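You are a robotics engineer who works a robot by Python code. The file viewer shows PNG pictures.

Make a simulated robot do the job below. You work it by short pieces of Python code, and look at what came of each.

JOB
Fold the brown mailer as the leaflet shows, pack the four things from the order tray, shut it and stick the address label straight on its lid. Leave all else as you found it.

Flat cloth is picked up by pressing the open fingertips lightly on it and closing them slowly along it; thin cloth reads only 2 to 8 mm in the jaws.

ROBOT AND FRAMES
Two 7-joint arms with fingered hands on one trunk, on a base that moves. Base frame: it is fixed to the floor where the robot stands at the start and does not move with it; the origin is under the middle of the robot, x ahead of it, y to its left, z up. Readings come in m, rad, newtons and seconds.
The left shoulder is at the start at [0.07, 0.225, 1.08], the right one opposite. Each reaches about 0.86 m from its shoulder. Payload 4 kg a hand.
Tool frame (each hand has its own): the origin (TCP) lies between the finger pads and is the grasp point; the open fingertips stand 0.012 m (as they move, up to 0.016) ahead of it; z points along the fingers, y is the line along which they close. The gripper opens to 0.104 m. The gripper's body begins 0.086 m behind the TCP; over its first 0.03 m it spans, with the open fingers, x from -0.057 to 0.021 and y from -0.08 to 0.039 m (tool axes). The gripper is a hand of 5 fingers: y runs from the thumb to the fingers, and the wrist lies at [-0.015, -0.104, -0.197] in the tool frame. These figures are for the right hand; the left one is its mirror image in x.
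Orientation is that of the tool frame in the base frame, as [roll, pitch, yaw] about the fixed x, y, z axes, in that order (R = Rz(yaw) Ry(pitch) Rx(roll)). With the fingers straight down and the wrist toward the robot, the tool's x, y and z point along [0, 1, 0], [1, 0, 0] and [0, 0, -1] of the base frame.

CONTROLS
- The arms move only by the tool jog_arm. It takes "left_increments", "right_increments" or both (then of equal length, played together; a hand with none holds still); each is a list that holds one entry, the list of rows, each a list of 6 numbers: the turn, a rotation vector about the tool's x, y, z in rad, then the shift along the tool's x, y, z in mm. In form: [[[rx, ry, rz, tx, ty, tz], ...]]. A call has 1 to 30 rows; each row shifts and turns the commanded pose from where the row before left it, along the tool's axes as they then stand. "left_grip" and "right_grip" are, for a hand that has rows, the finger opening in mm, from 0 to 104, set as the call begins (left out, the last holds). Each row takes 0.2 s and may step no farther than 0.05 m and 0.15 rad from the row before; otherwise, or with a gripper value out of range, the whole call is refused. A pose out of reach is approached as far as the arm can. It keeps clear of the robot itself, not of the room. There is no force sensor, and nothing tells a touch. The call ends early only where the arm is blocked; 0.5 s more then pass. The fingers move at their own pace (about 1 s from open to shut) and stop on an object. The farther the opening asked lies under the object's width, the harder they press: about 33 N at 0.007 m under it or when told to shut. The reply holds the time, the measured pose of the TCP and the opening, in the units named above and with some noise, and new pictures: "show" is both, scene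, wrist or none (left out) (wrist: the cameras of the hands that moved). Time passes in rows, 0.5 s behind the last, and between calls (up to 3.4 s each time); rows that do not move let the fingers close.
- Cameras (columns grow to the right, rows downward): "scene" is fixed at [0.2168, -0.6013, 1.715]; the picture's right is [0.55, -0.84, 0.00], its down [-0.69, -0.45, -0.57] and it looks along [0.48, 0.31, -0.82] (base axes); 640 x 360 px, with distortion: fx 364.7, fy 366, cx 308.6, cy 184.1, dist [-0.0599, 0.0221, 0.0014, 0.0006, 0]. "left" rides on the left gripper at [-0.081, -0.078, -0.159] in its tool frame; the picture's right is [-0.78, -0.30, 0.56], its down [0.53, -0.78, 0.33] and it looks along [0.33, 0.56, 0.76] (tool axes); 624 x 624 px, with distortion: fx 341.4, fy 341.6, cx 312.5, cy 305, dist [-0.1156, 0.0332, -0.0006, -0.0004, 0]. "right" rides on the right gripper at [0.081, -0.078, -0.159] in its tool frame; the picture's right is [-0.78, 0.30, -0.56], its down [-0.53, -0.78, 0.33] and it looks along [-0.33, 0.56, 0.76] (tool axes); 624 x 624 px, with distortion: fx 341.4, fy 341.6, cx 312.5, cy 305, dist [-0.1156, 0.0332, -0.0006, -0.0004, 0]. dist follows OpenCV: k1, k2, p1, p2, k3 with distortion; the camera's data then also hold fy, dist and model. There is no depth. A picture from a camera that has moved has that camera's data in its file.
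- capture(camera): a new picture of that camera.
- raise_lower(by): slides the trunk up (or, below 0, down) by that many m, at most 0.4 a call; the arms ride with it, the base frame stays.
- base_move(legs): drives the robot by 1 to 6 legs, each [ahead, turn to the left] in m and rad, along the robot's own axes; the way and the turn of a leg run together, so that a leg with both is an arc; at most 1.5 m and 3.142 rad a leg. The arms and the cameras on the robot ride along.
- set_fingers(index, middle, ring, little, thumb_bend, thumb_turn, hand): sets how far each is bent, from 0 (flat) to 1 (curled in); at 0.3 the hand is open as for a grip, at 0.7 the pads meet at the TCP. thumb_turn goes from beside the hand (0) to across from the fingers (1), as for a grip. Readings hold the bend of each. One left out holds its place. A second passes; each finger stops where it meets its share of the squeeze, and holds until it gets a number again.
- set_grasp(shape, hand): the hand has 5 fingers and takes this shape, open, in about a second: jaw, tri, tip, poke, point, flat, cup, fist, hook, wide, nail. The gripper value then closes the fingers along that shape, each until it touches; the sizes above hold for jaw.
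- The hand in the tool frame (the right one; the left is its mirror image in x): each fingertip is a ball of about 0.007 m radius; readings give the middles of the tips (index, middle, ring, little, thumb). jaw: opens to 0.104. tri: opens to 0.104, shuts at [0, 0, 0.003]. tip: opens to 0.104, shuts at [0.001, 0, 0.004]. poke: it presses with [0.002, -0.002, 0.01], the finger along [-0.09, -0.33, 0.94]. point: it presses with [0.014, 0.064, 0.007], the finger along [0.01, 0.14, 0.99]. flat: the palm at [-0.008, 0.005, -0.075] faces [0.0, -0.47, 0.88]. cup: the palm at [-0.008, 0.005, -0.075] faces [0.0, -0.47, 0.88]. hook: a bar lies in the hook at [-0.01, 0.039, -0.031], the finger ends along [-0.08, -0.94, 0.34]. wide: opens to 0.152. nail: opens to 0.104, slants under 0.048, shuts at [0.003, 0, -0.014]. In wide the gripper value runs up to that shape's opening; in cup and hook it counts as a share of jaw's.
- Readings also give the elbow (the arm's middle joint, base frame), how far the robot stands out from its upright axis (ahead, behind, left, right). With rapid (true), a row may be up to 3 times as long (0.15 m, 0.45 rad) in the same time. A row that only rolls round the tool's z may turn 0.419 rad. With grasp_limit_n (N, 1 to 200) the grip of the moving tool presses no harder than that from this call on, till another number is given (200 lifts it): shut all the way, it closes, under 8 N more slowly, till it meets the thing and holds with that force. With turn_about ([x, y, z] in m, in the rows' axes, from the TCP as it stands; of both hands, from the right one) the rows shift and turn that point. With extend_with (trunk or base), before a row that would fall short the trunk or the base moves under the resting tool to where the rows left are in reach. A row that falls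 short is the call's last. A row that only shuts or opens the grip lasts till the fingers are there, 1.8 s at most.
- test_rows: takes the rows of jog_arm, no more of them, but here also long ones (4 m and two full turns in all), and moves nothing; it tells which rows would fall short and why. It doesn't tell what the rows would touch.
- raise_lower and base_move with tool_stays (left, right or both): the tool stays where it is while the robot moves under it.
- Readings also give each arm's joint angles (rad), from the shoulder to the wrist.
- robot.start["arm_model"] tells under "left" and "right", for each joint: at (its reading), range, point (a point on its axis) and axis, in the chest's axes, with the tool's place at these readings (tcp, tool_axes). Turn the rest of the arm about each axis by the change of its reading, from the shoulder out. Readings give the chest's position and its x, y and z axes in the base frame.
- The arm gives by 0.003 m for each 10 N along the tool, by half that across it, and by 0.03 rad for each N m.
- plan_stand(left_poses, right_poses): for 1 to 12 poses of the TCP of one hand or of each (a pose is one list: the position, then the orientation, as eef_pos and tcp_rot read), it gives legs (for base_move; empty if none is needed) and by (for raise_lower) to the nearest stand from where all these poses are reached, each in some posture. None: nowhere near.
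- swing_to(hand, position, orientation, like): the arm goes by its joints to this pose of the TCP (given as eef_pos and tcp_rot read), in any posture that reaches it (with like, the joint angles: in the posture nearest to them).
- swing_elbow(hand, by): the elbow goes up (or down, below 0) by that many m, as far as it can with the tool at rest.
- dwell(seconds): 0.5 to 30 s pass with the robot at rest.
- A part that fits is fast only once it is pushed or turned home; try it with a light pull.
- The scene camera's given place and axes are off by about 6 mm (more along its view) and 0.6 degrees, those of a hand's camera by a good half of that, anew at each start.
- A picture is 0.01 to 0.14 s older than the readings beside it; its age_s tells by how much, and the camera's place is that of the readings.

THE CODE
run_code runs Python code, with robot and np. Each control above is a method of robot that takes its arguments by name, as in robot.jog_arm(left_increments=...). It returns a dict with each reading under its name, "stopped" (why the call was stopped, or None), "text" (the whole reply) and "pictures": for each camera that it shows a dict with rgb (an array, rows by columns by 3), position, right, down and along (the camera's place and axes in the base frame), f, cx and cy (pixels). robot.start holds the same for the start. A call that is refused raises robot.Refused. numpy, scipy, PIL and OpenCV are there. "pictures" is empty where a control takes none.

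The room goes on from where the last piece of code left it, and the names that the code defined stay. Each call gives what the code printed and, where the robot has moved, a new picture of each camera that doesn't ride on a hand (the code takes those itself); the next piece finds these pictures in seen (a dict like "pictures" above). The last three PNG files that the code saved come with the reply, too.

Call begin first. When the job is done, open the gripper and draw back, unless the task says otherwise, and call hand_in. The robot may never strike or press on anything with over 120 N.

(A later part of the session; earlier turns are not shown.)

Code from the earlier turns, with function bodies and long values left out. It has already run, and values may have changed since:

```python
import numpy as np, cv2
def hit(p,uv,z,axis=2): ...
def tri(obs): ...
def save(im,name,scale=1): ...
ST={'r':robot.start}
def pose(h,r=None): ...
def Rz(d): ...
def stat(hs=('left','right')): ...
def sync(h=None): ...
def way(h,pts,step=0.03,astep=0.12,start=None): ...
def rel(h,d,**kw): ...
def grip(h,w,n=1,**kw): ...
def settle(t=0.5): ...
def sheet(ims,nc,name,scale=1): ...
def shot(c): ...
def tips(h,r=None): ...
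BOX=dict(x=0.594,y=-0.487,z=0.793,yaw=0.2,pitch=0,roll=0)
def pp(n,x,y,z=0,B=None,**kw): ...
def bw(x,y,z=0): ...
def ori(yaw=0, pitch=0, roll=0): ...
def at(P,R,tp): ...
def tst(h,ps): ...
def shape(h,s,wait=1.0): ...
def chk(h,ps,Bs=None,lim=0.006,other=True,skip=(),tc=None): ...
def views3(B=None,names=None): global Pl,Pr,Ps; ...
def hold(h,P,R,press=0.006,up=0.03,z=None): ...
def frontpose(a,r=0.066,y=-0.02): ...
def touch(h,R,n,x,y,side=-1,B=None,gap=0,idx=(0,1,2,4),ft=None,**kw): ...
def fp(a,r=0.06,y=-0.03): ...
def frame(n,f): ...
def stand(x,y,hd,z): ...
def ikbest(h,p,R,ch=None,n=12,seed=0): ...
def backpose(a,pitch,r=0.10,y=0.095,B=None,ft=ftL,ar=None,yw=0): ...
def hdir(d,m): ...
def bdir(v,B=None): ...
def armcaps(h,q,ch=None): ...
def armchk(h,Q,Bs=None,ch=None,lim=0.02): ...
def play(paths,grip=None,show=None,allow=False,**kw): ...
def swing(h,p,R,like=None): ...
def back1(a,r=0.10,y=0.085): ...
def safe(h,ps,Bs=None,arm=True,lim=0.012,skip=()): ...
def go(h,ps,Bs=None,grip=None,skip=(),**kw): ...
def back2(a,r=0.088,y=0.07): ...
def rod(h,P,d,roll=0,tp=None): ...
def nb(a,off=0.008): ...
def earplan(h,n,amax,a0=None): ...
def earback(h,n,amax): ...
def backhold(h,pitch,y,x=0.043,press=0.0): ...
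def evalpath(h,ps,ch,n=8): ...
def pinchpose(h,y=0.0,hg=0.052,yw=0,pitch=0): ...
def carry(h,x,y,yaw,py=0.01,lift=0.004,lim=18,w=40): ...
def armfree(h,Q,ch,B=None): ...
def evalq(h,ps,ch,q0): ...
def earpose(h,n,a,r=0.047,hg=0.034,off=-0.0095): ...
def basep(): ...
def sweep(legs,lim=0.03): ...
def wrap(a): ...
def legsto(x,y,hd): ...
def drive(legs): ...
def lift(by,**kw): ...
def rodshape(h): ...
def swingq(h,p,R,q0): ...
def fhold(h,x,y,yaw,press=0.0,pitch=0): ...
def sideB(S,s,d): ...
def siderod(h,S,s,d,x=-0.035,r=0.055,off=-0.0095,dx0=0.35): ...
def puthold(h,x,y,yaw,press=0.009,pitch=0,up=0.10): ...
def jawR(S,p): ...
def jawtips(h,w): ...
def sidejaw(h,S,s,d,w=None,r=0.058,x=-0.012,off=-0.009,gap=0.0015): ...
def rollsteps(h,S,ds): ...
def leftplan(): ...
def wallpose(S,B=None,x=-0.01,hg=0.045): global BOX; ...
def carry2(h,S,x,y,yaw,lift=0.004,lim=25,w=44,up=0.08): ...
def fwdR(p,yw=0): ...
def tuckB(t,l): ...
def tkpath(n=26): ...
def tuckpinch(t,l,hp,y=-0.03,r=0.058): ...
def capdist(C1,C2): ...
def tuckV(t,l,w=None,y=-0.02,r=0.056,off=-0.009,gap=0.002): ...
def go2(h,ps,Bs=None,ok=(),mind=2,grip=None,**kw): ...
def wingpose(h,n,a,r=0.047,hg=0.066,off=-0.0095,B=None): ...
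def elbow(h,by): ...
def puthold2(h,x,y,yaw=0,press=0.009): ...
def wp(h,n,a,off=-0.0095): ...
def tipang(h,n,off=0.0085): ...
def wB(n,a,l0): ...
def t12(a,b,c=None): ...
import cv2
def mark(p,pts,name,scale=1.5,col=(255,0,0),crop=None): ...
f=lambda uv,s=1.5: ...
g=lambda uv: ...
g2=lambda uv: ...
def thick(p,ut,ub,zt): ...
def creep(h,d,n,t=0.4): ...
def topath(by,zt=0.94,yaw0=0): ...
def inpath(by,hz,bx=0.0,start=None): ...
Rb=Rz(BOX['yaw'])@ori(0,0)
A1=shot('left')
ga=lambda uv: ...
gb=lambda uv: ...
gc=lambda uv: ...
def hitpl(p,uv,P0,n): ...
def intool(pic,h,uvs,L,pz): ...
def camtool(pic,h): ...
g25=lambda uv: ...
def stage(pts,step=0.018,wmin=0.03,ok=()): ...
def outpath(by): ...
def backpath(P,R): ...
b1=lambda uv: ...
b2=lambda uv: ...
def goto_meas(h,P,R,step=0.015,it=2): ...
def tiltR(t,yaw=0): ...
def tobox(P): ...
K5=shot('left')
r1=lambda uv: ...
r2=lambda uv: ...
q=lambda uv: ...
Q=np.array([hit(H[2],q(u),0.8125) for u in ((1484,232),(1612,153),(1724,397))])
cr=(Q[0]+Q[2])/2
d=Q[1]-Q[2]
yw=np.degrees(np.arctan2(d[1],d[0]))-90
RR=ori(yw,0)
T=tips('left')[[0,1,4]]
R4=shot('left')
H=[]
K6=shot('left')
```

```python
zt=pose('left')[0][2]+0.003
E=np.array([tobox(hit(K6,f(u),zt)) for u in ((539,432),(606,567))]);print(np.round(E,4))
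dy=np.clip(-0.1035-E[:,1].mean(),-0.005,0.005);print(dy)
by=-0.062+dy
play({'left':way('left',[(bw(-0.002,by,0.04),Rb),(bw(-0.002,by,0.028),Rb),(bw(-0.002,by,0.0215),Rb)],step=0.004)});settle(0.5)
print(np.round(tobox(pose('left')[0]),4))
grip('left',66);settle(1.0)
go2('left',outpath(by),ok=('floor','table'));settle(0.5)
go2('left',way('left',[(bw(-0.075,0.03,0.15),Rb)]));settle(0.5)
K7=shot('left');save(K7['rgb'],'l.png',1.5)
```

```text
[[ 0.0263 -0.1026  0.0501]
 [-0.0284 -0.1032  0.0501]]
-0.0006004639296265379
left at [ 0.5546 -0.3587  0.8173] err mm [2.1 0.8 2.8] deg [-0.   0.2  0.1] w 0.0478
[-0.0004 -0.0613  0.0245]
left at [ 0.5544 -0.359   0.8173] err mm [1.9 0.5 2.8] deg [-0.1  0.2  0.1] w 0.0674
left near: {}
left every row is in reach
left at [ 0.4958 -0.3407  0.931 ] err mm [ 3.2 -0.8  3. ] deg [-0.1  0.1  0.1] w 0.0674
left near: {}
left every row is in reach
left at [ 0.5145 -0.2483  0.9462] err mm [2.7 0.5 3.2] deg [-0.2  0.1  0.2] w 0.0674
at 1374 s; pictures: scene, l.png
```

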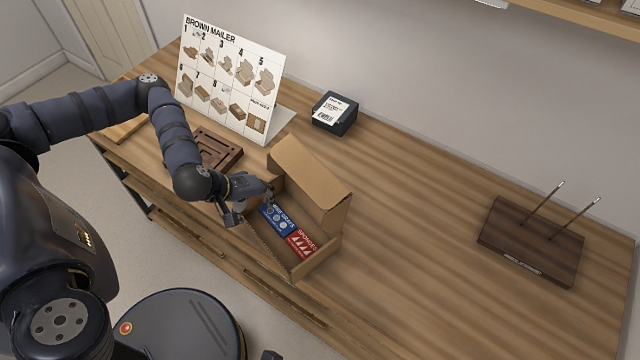

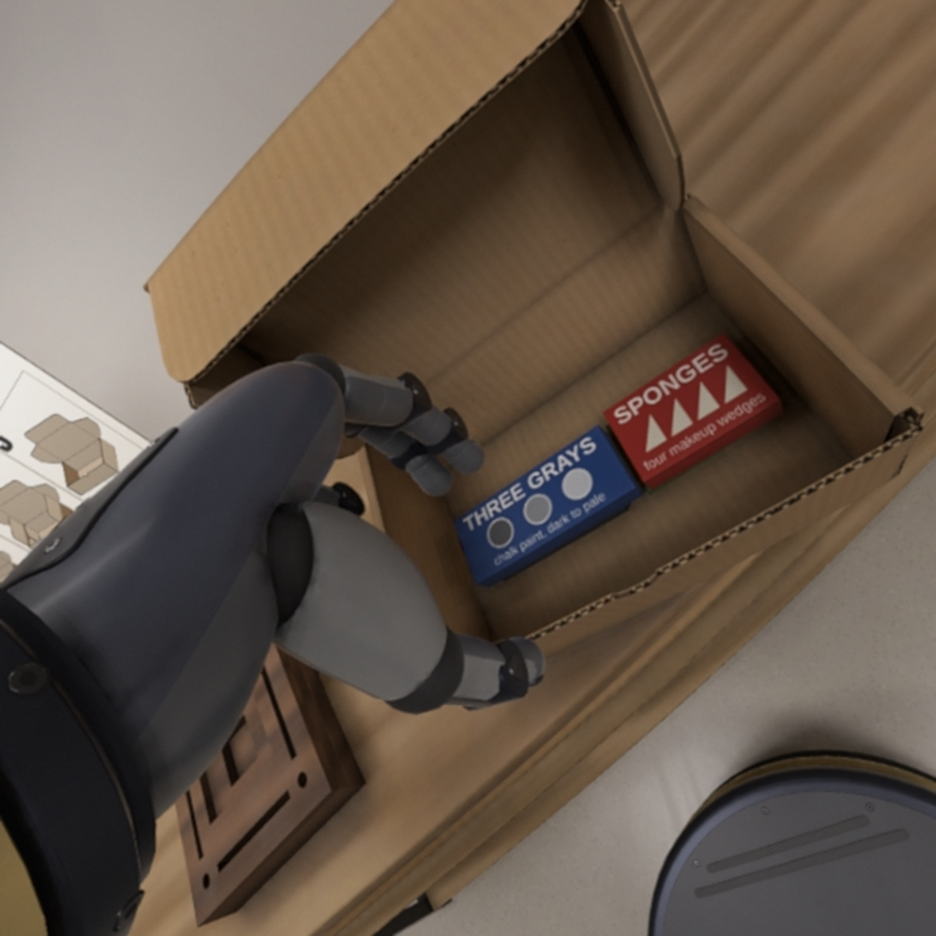

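```python
print(np.round(ori(0,25),2))
sync()
ps=way('left',[(bw(-0.075,0.16,0.17),Rb),(np.array([0.62,-0.04,0.98]),ori(-25,10)),(np.array([0.70,-0.05,0.98]),ori(-35,25))],astep=0.1)
go2('left',ps);settle(0.5);LB1=shot('left')
ps=way('left',[(np.array([0.76,-0.09,1.03]),ori(-30,15))],astep=0.1)
go2('left',ps);settle(0.5);LB2=shot('left')
sheet([LB1,LB2],2,'l.png',1.5)
```

```text
[[ 0.    0.91  0.42]
 [ 1.    0.    0.  ]
 [ 0.    0.42 -0.91]]
left near: {}
left every row is in reach
left near: {}
left every row is in reach
at 1379 s; pictures: scene, l.png
```

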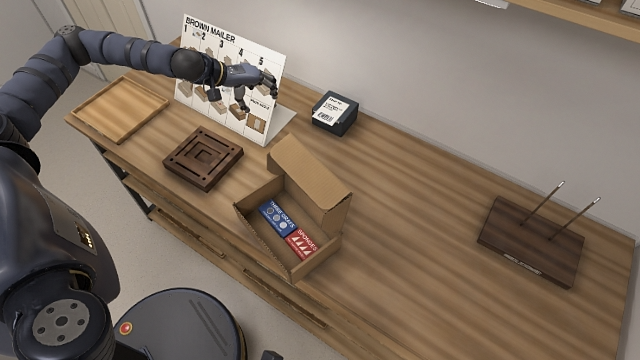

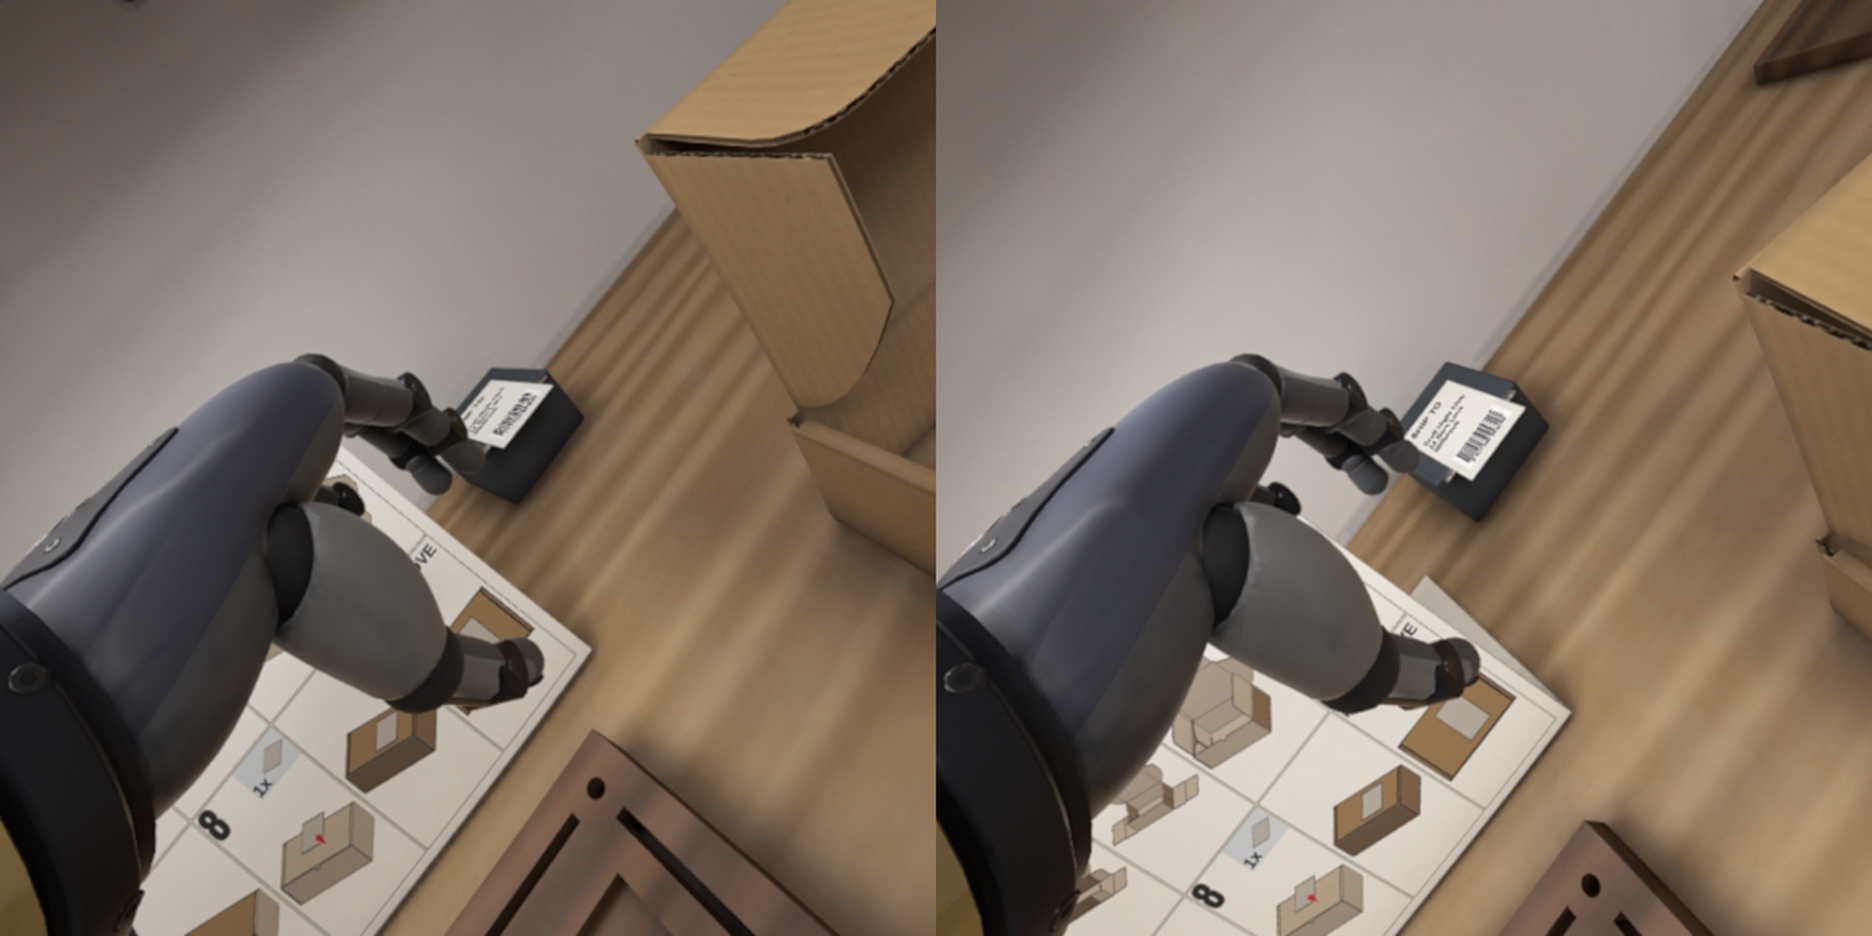

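```python
Ps=shot('scene')
cv=lambda p,x,y,w,s:cv2.resize(p['rgb'][y:y+w,x:x+w],None,fx=s,fy=s,interpolation=cv2.INTER_CUBIC)
save(np.hstack([cv(LB2,300,235,120,7),cv(A1,325,0,120,7)]),'l.png');save(cv(Ps,305,85,60,14),'s.png')
```

```text
at 1379 s; pictures: l.png, s.png
```

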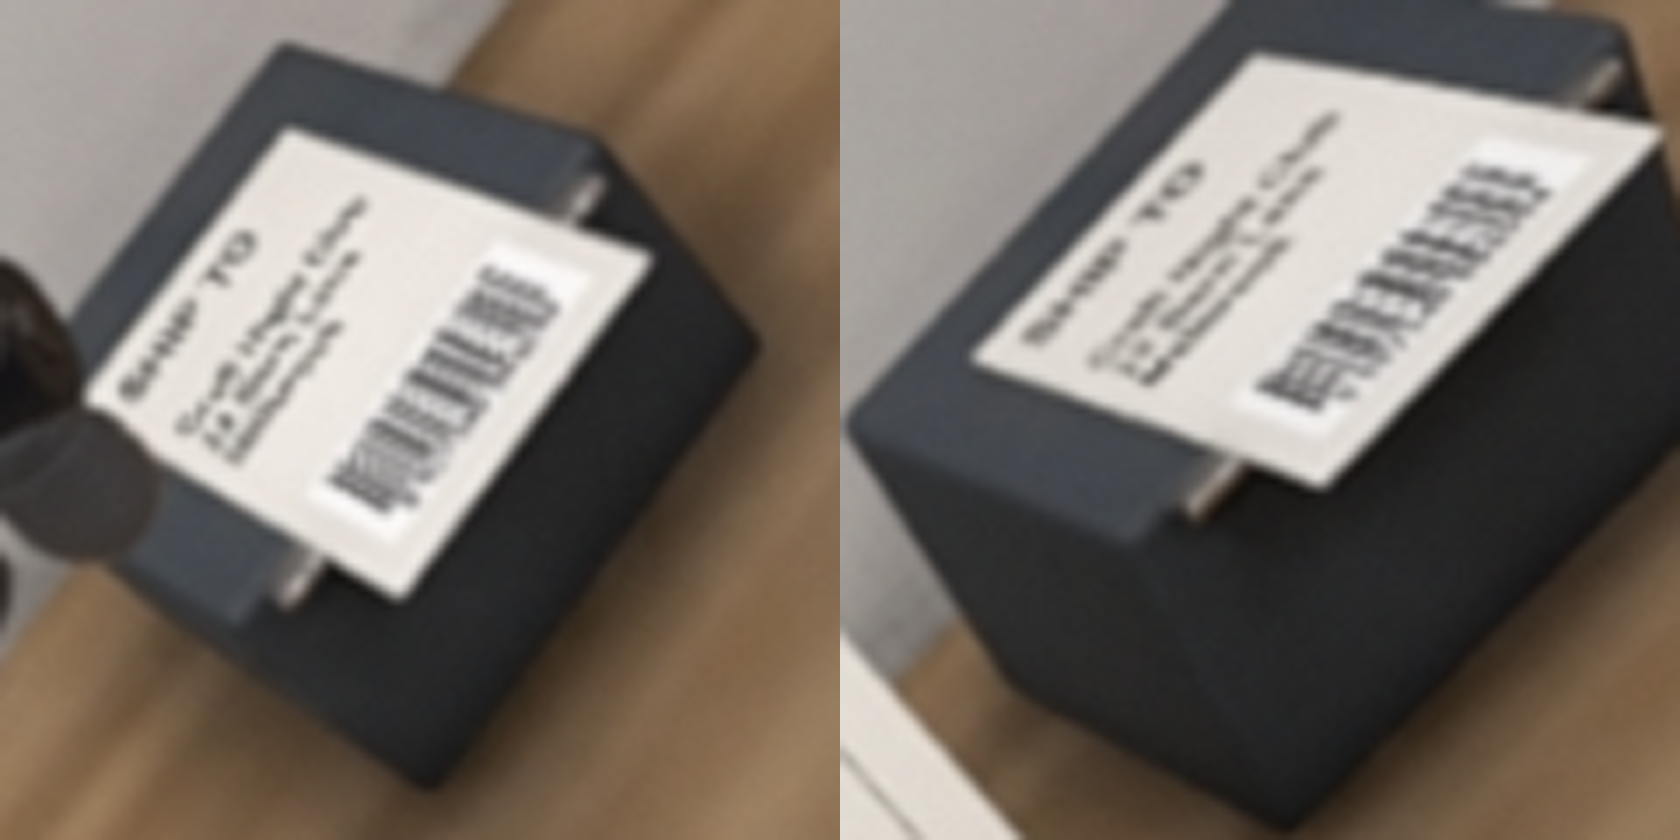

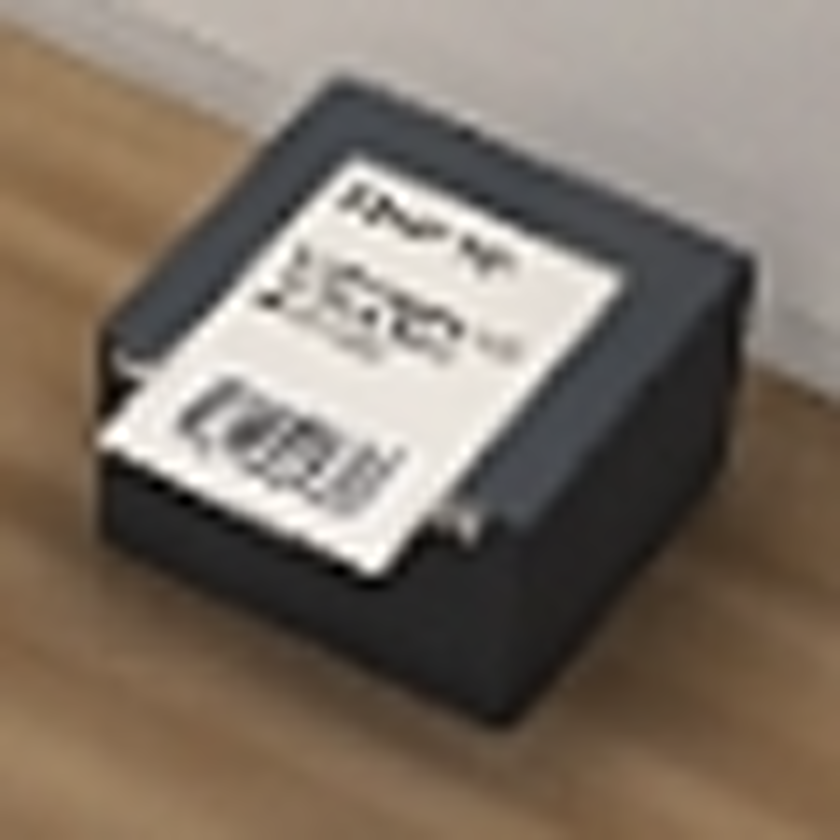

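```python
u1=lambda uv:(np.array(uv)+.5)/7-.5+[300,235]
u2=lambda uv:(np.array(uv)-[840,0]+.5)/7-.5+[325,0]
u3=lambda uv:(np.array(uv)+.5)/14-.5+[305,85]
LC={}
for n,a,b,c in [('farL',(80,398),(968,359),(353,150)),('farR',(286,125),(1254,51),(628,272)),('nearR',(655,258),(1668,130),(378,580)),('nearL',(402,605),(1325,492),(96,444)),
  ('barL',(283,607),(1192,518),(112,362)),('barR',(603,182),(1620,68),(475,528)),('ptopFL',(237,630),(1135,548),(102,335)),('ptopFR',(592,135),(1622,25),(525,530)),('pbotFL',(428,792),(1285,832),(100,545))]:
    P,e=tri([(LB2,u1(a)),(A1,u2(b)),(Ps,u3(c))]);LC[n]=P;print(n,np.round(P,4),np.round(e,2))
```

```text
farL [ 1.0365 -0.1514  0.8677] [1.25 1.27 0.11]
farR [ 1.0365 -0.2269  0.8679] [0.38 0.75 0.13]
nearR [ 0.9228 -0.2268  0.8658] [0.24 1.78 0.57]
nearL [ 0.9234 -0.1501  0.865 ] [0.6  1.3  0.36]
barL [ 0.9484 -0.1386  0.8641] [0.26 0.76 0.3 ]
barR [ 0.9472 -0.2377  0.8654] [0.62 0.91 0.08]
ptopFL [ 0.9564 -0.1306  0.8626] [0.32 1.03 0.43]
ptopFR [ 0.9559 -0.2463  0.8648] [0.63 1.18 0.69]
pbotFL [ 0.9573 -0.1305  0.7929] [0.45 1.64 0.81]
at 1379 s; pictures: none, as the robot has not moved
```

```python
print({k:v for k,v in ST['r'].items() if 'out' in k or 'stand' in k or 'reach' in k})
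P,R=pinchpose('left',0.01)
ps=way('left',[(np.array([0.66,-0.05,1.0]),ori(-25,10)),(bw(-0.09,0.16,0.17),Rb),(P+[0,0,0.075],R)],astep=0.1)
go2('left',ps);shape('left','jaw');grip('left',44);settle(0.6)
views3(BOX,None)
```

```text
{'stands out': [0.689, 0.27, 0.518, 0.588]}
left near: {}
left every row is in reach
left at [ 0.4901 -0.2649  0.9214] err mm [-3.7 -1.   1.7] deg [0.  0.3 0.1] w 0.0674
at 1387 s; pictures: scene, hands.png, scn.png
```

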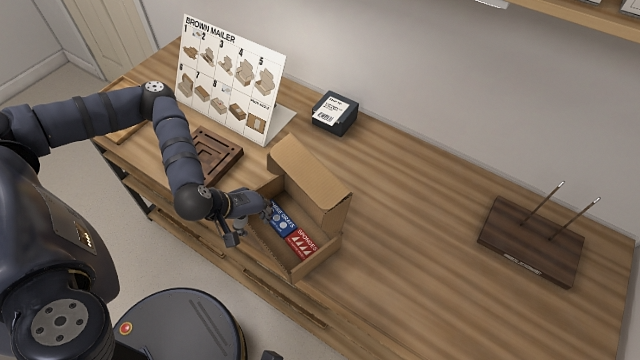

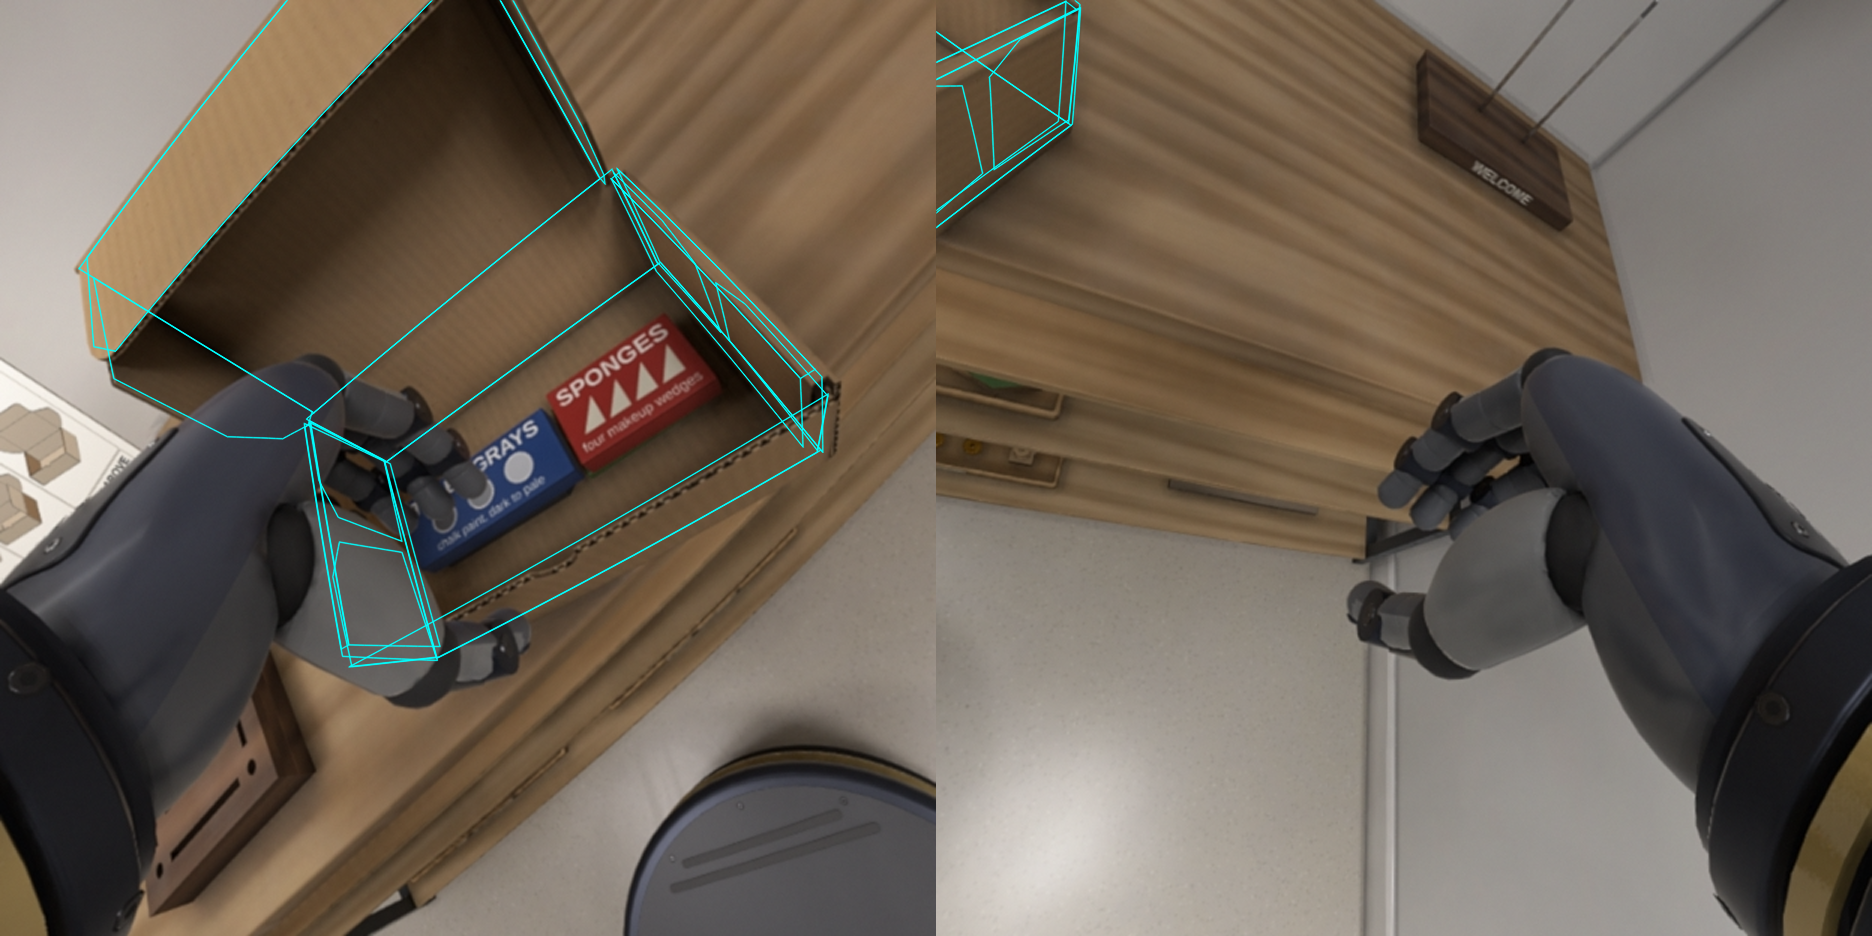

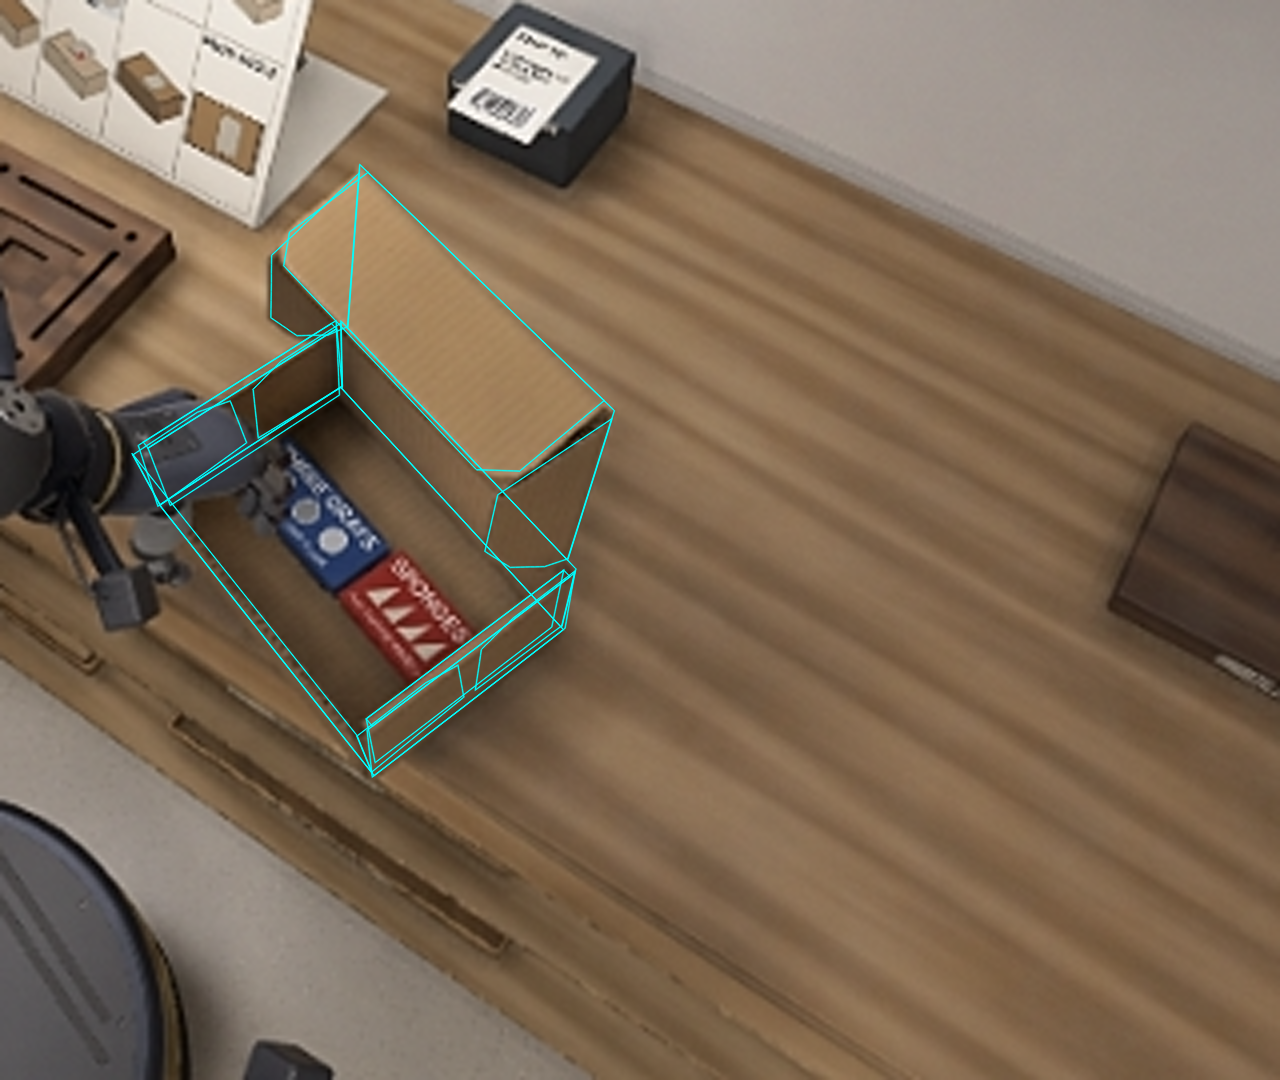

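```python
carry('left',0.645,-0.32,-4,lim=15,w=44)
settle(0.5);views3(BOX,None)
```

```text
left every row is in reach
w 0.0
at 1398 s; pictures: scene, hands.png, scn.png
```

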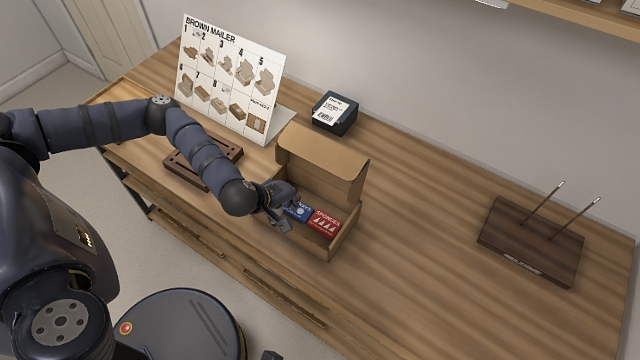

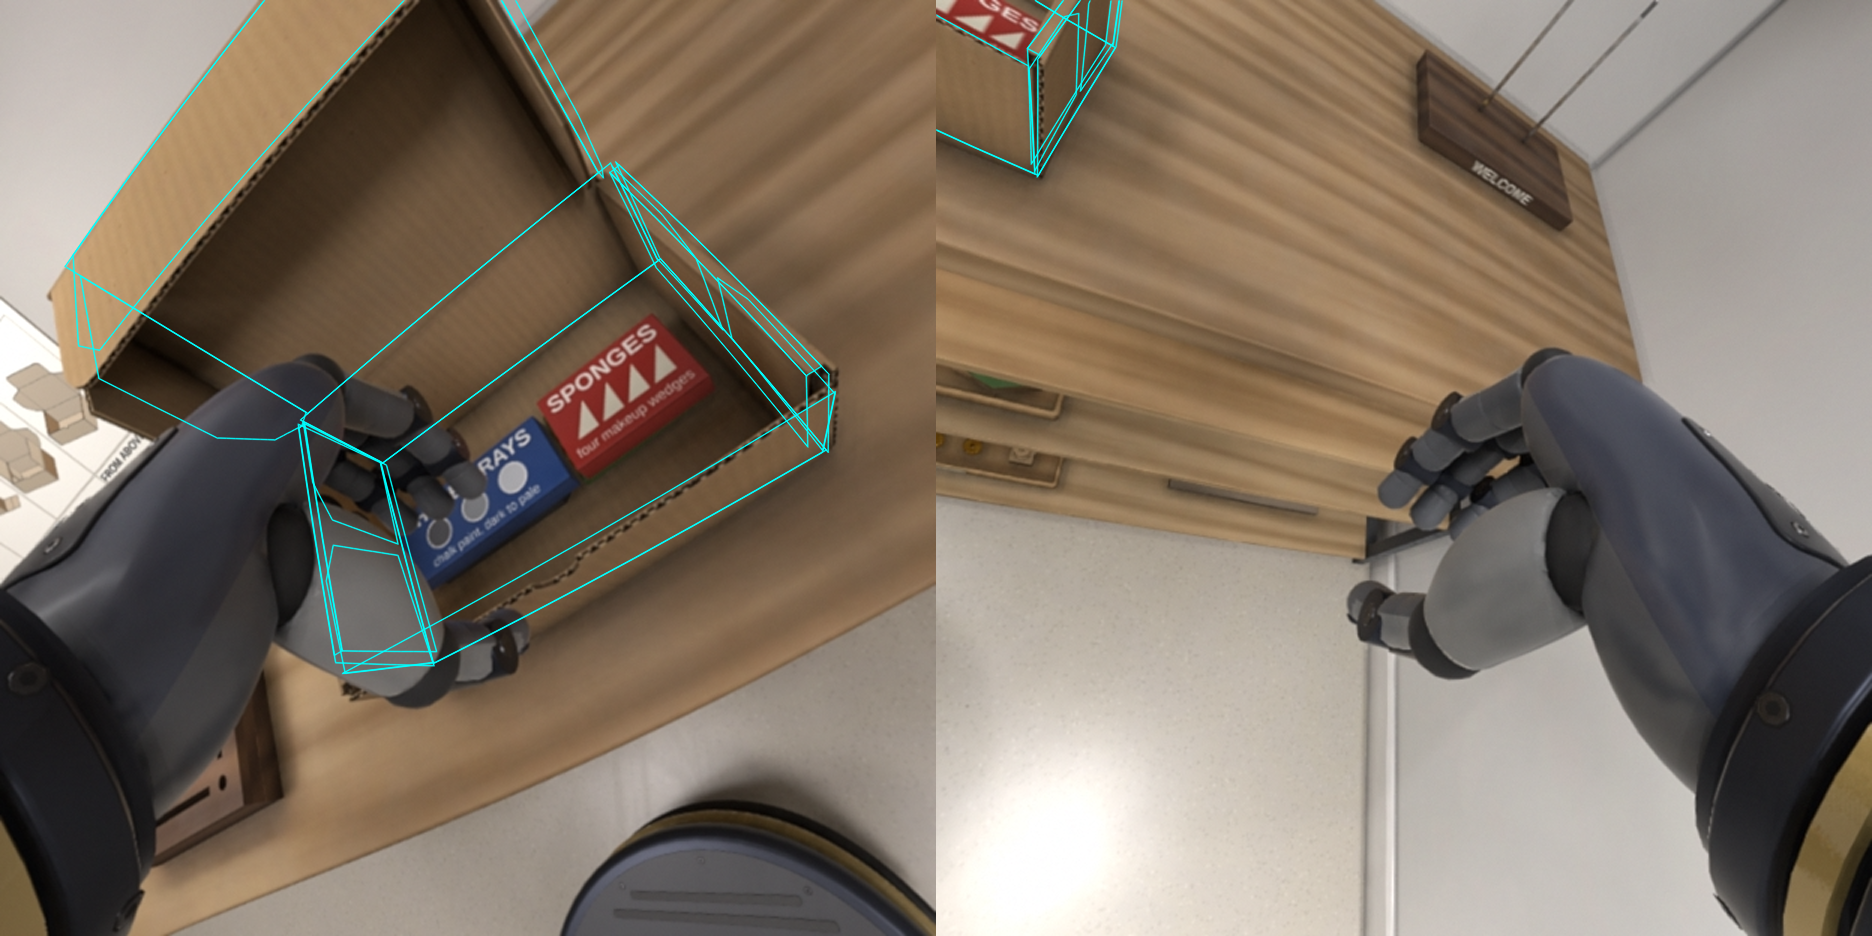

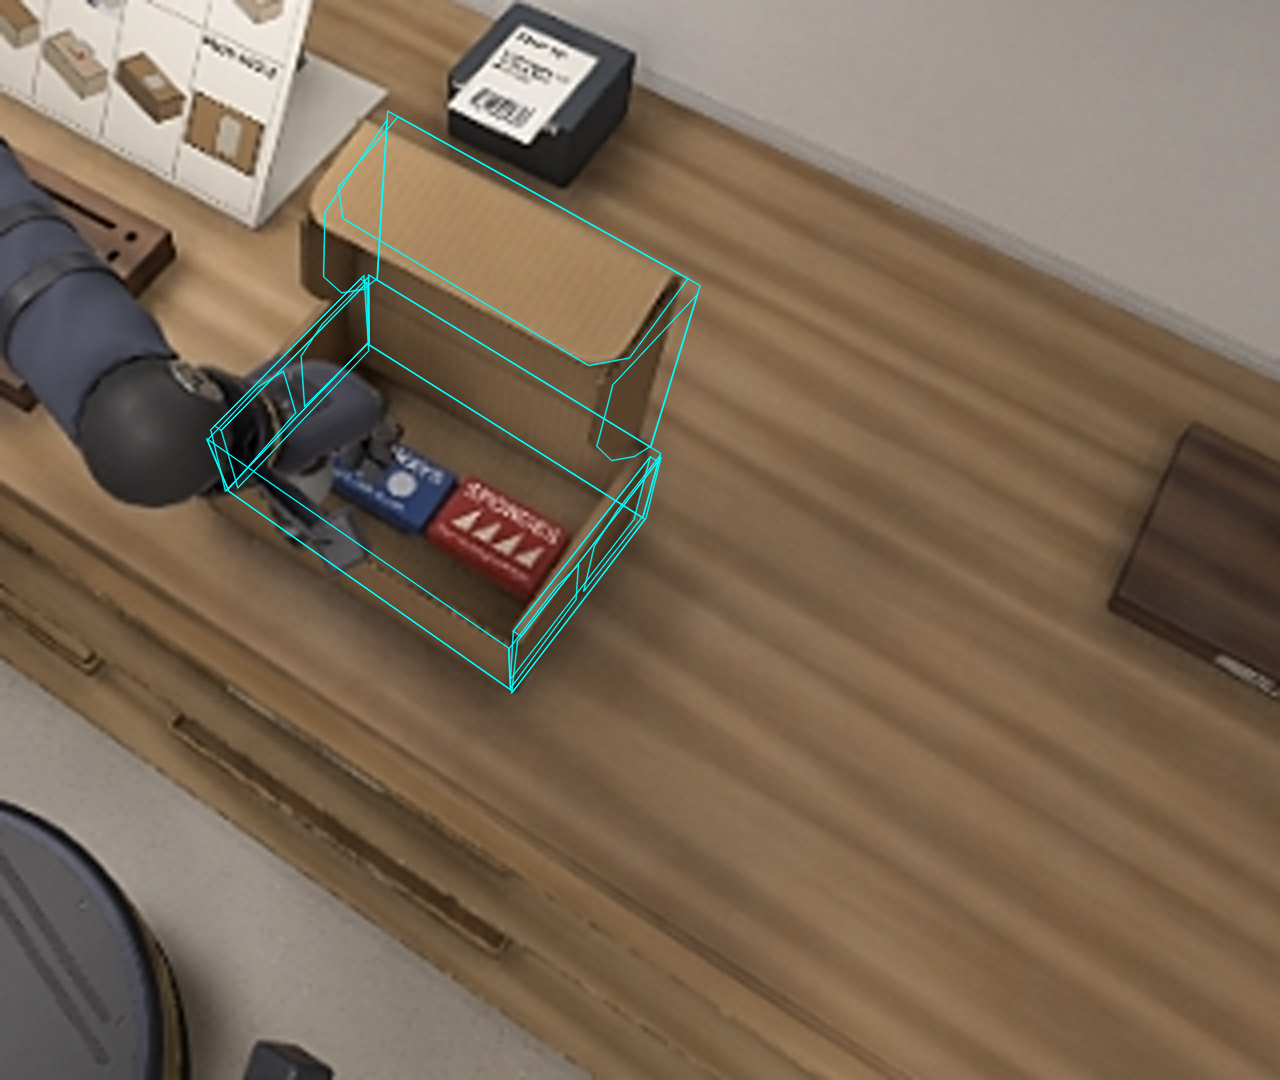

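```python
BOX.update(yaw=0,x=0.64,y=-0.313)
go2('left',way('left',[(np.array([0.54,-0.28,0.97]),ori(-10,0)),(np.array([0.56,-0.12,0.98]),ori(-35,10))],astep=0.1));settle(0.5)
views3(BOX,None)
```

```text
left near: {}
left every row is in reach
at 1401 s; pictures: scene, hands.png, scn.png
```

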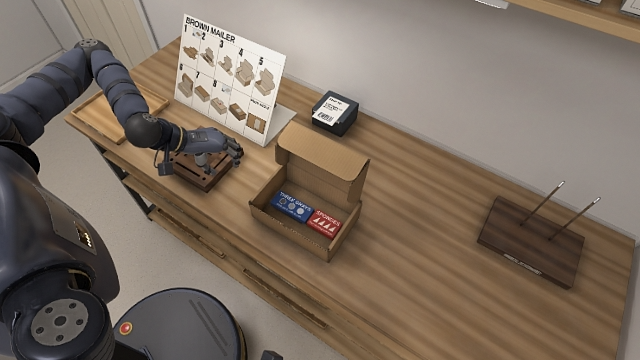

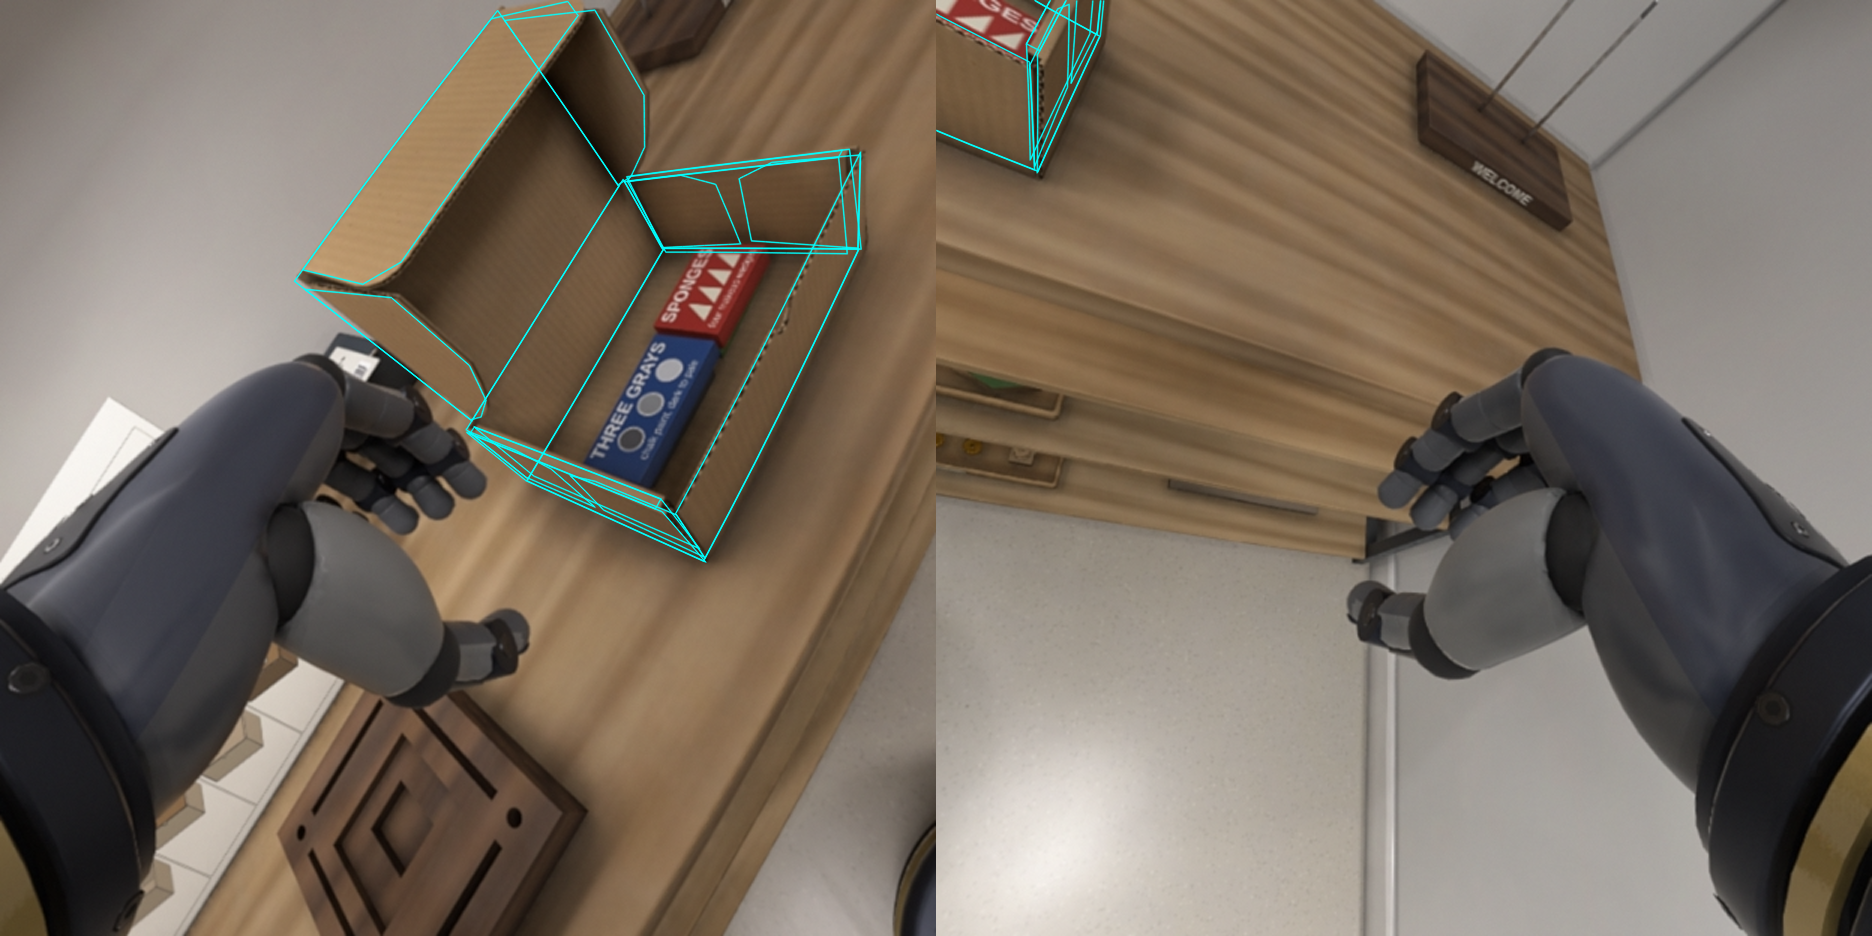

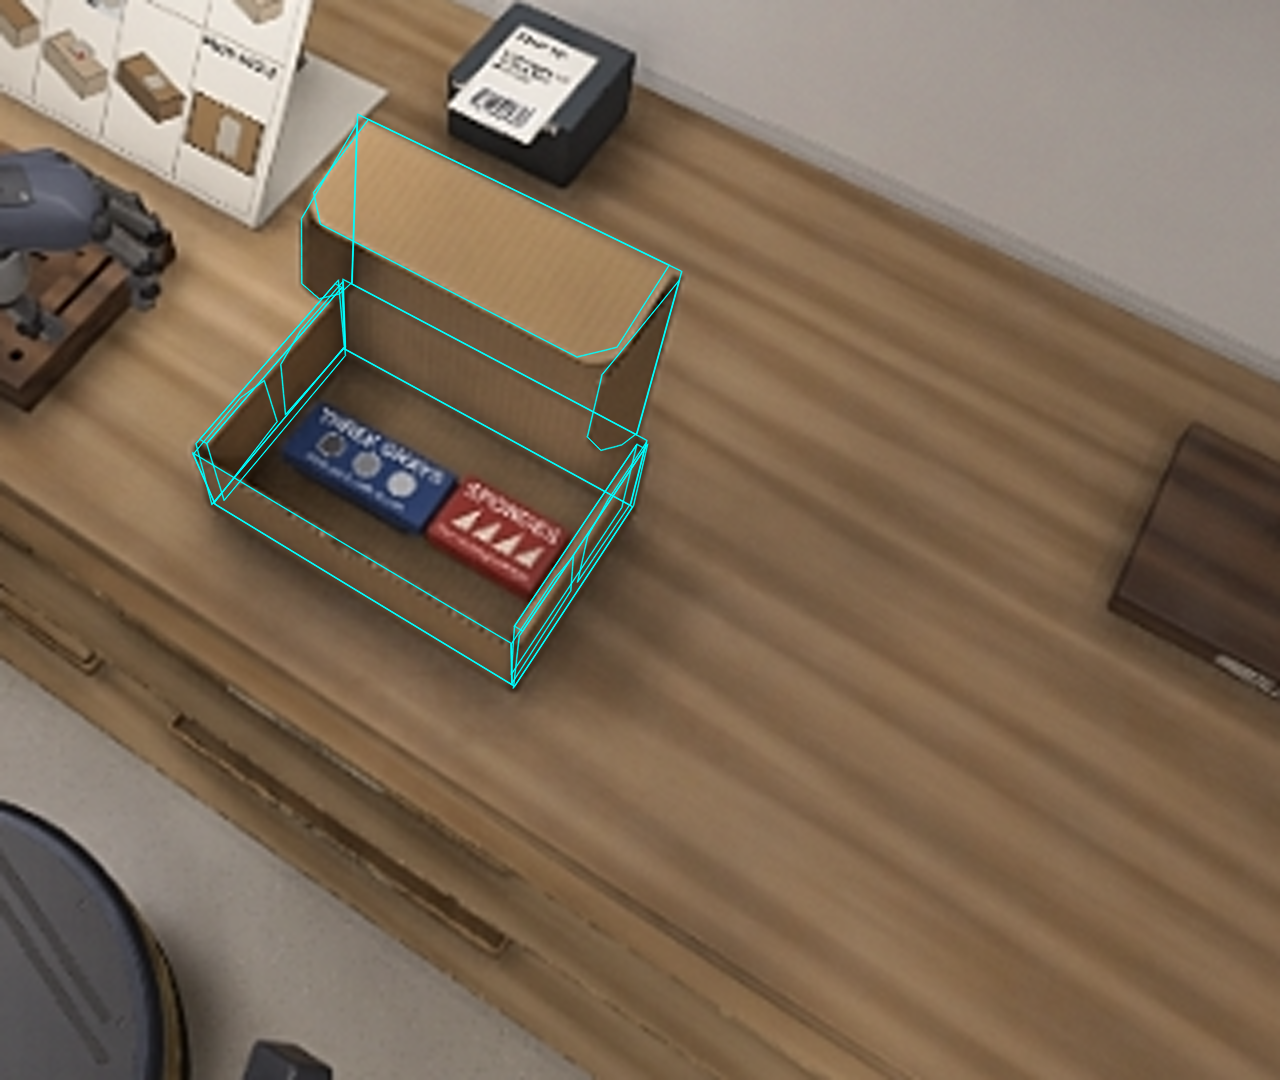

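```python
BOX.update(x=0.6385,y=-0.314,yaw=-0.3)
TIP=np.array([-0.003,0.057,0.0035])
def lidpose(a,gap=0.0,r=0.13,y=0.0,R=None):
    B=dict(BOX,lid=a);R=Rz(BOX['yaw'])@ori(0,0) if R is None else R
    P=pp('lid',0.1645+r,y,-(0.0075+0.002+gap),B)
    return at(P,R,TIP)
print([np.round(lidpose(a)[0],3) for a in(-4,45,93)], np.round(pp('lid',0.3225,0,0,dict(BOX,lid=93)),4),np.round(pp('lid',0.1645,0,0,dict(BOX,lid=93)),4))
p0,R0=lidpose(-4,0.015)
pre=way('right',[(np.array([0.40,-0.58,1.06]),ori(-10,0)),(np.array([0.60,-0.45,1.10]),ori(0,0)),(p0+[0,0,0.085],R0)],astep=0.1)
dn=way('right',[(p0,R0)],step=0.012,start=pre[-1])
arc=[lidpose(a) for a in np.arange(-4,94,4)]
grip('right',100);settle(0.8)
print(safe('right',pre+dn))
print(tst('right',pre+dn+arc))
print(chk('right',arc,[dict(BOX,lid=a) for a in np.arange(-4,94,4)],lim=0.012))
```

```text
[array([ 0.693, -0.311,  1.007]), array([ 0.587, -0.311,  0.982]), array([ 0.537, -0.31 ,  0.889])] [ 0.5663 -0.3136  0.8759] [ 0.7243 -0.3144  0.8759]
right near: {'tuck': ('t1', 4, 28), 'lid': ('f21', 9, 28)}
right every row is in reach
{'tuck': ('t1', 4, 28), 'lid': ('f21', 9, 28)}
right every row is in reach
True
right near: {'lid': ('f01', -5, 0), 'tuck': ('f01', -5, 0)}
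{'lid': ('f01', -5, 0), 'tuck': ('f01', -5, 0)}
at 1403 s; pictures: scene
```

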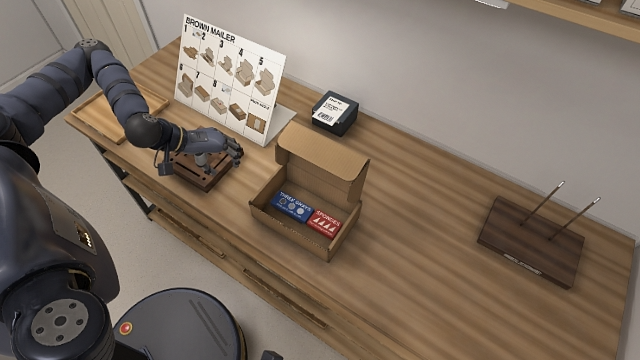

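```python
RL=lambda a:Rz(BOX['yaw'])@ori(0,np.interp(a,[-4,30,93],[-15,-12,0]))
LP=lambda a,gap=0:lidpose(a,gap,r=0.133,R=RL(a))
p0,R0=LP(-4,0.015)
pre=way('right',[(np.array([0.40,-0.58,1.06]),ori(-10,0)),(np.array([0.60,-0.45,1.10]),ori(0,-8)),(p0+[0,0,0.075],R0)],astep=0.1)
dn=way('right',[(p0,R0)],step=0.012,start=pre[-1])
As=np.arange(-4,94,4);arc=[LP(a) for a in As]
print(safe('right',pre+dn))
print(tst('right',pre+dn+arc))
print(chk('right',arc,[dict(BOX,lid=a) for a in As],lim=0.012))
```

```text
right near: {}
right every row is in reach
{}
right every row is in reach
True
right near: {'lid': ('f12', 0, 22), 'tuck': ('f32', 2, 0)}
{'lid': ('f12', 0, 22), 'tuck': ('f32', 2, 0)}
at 1403 s; pictures: scene
```

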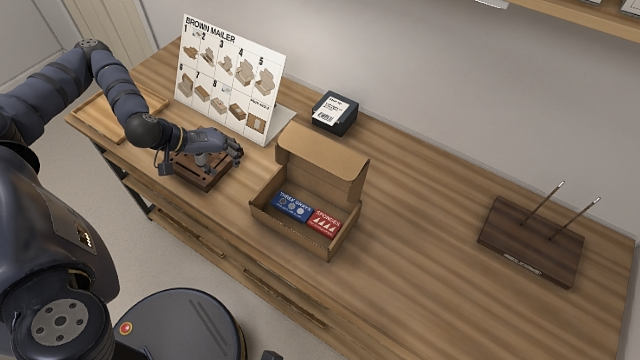

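```python
go2('right',pre);settle(0.5);go2('right',dn);settle(0.5);stat(('right',))
play({'right':[LP(-4,0.007)]+[LP(a) for a in np.arange(-4,29,3)]});settle(0.6);BOX['lid']=26
views3(BOX,None)
```

```text
right near: {}
right every row is in reach
right near: {}
right every row is in reach
right at [ 0.7138 -0.3118  1.0209] err mm [ 3.1 -0.4 -2.1] deg [-0.1 -0.   0.1] w 0.0973
right [ 0.7138 -0.3117  1.0211] [-2.88   0.001  1.568] w 0.0973 q [ 1.442  0.353 -1.257  1.222  1.166 -1.447  0.524] elb [0.387, -0.4624, 1.177]
t 1410.8 base [0.1161, -0.0429, -0.297] chest [0.1163, -0.0432, 1.2138]
at 1414 s; pictures: scene, hands.png, scn.png
```

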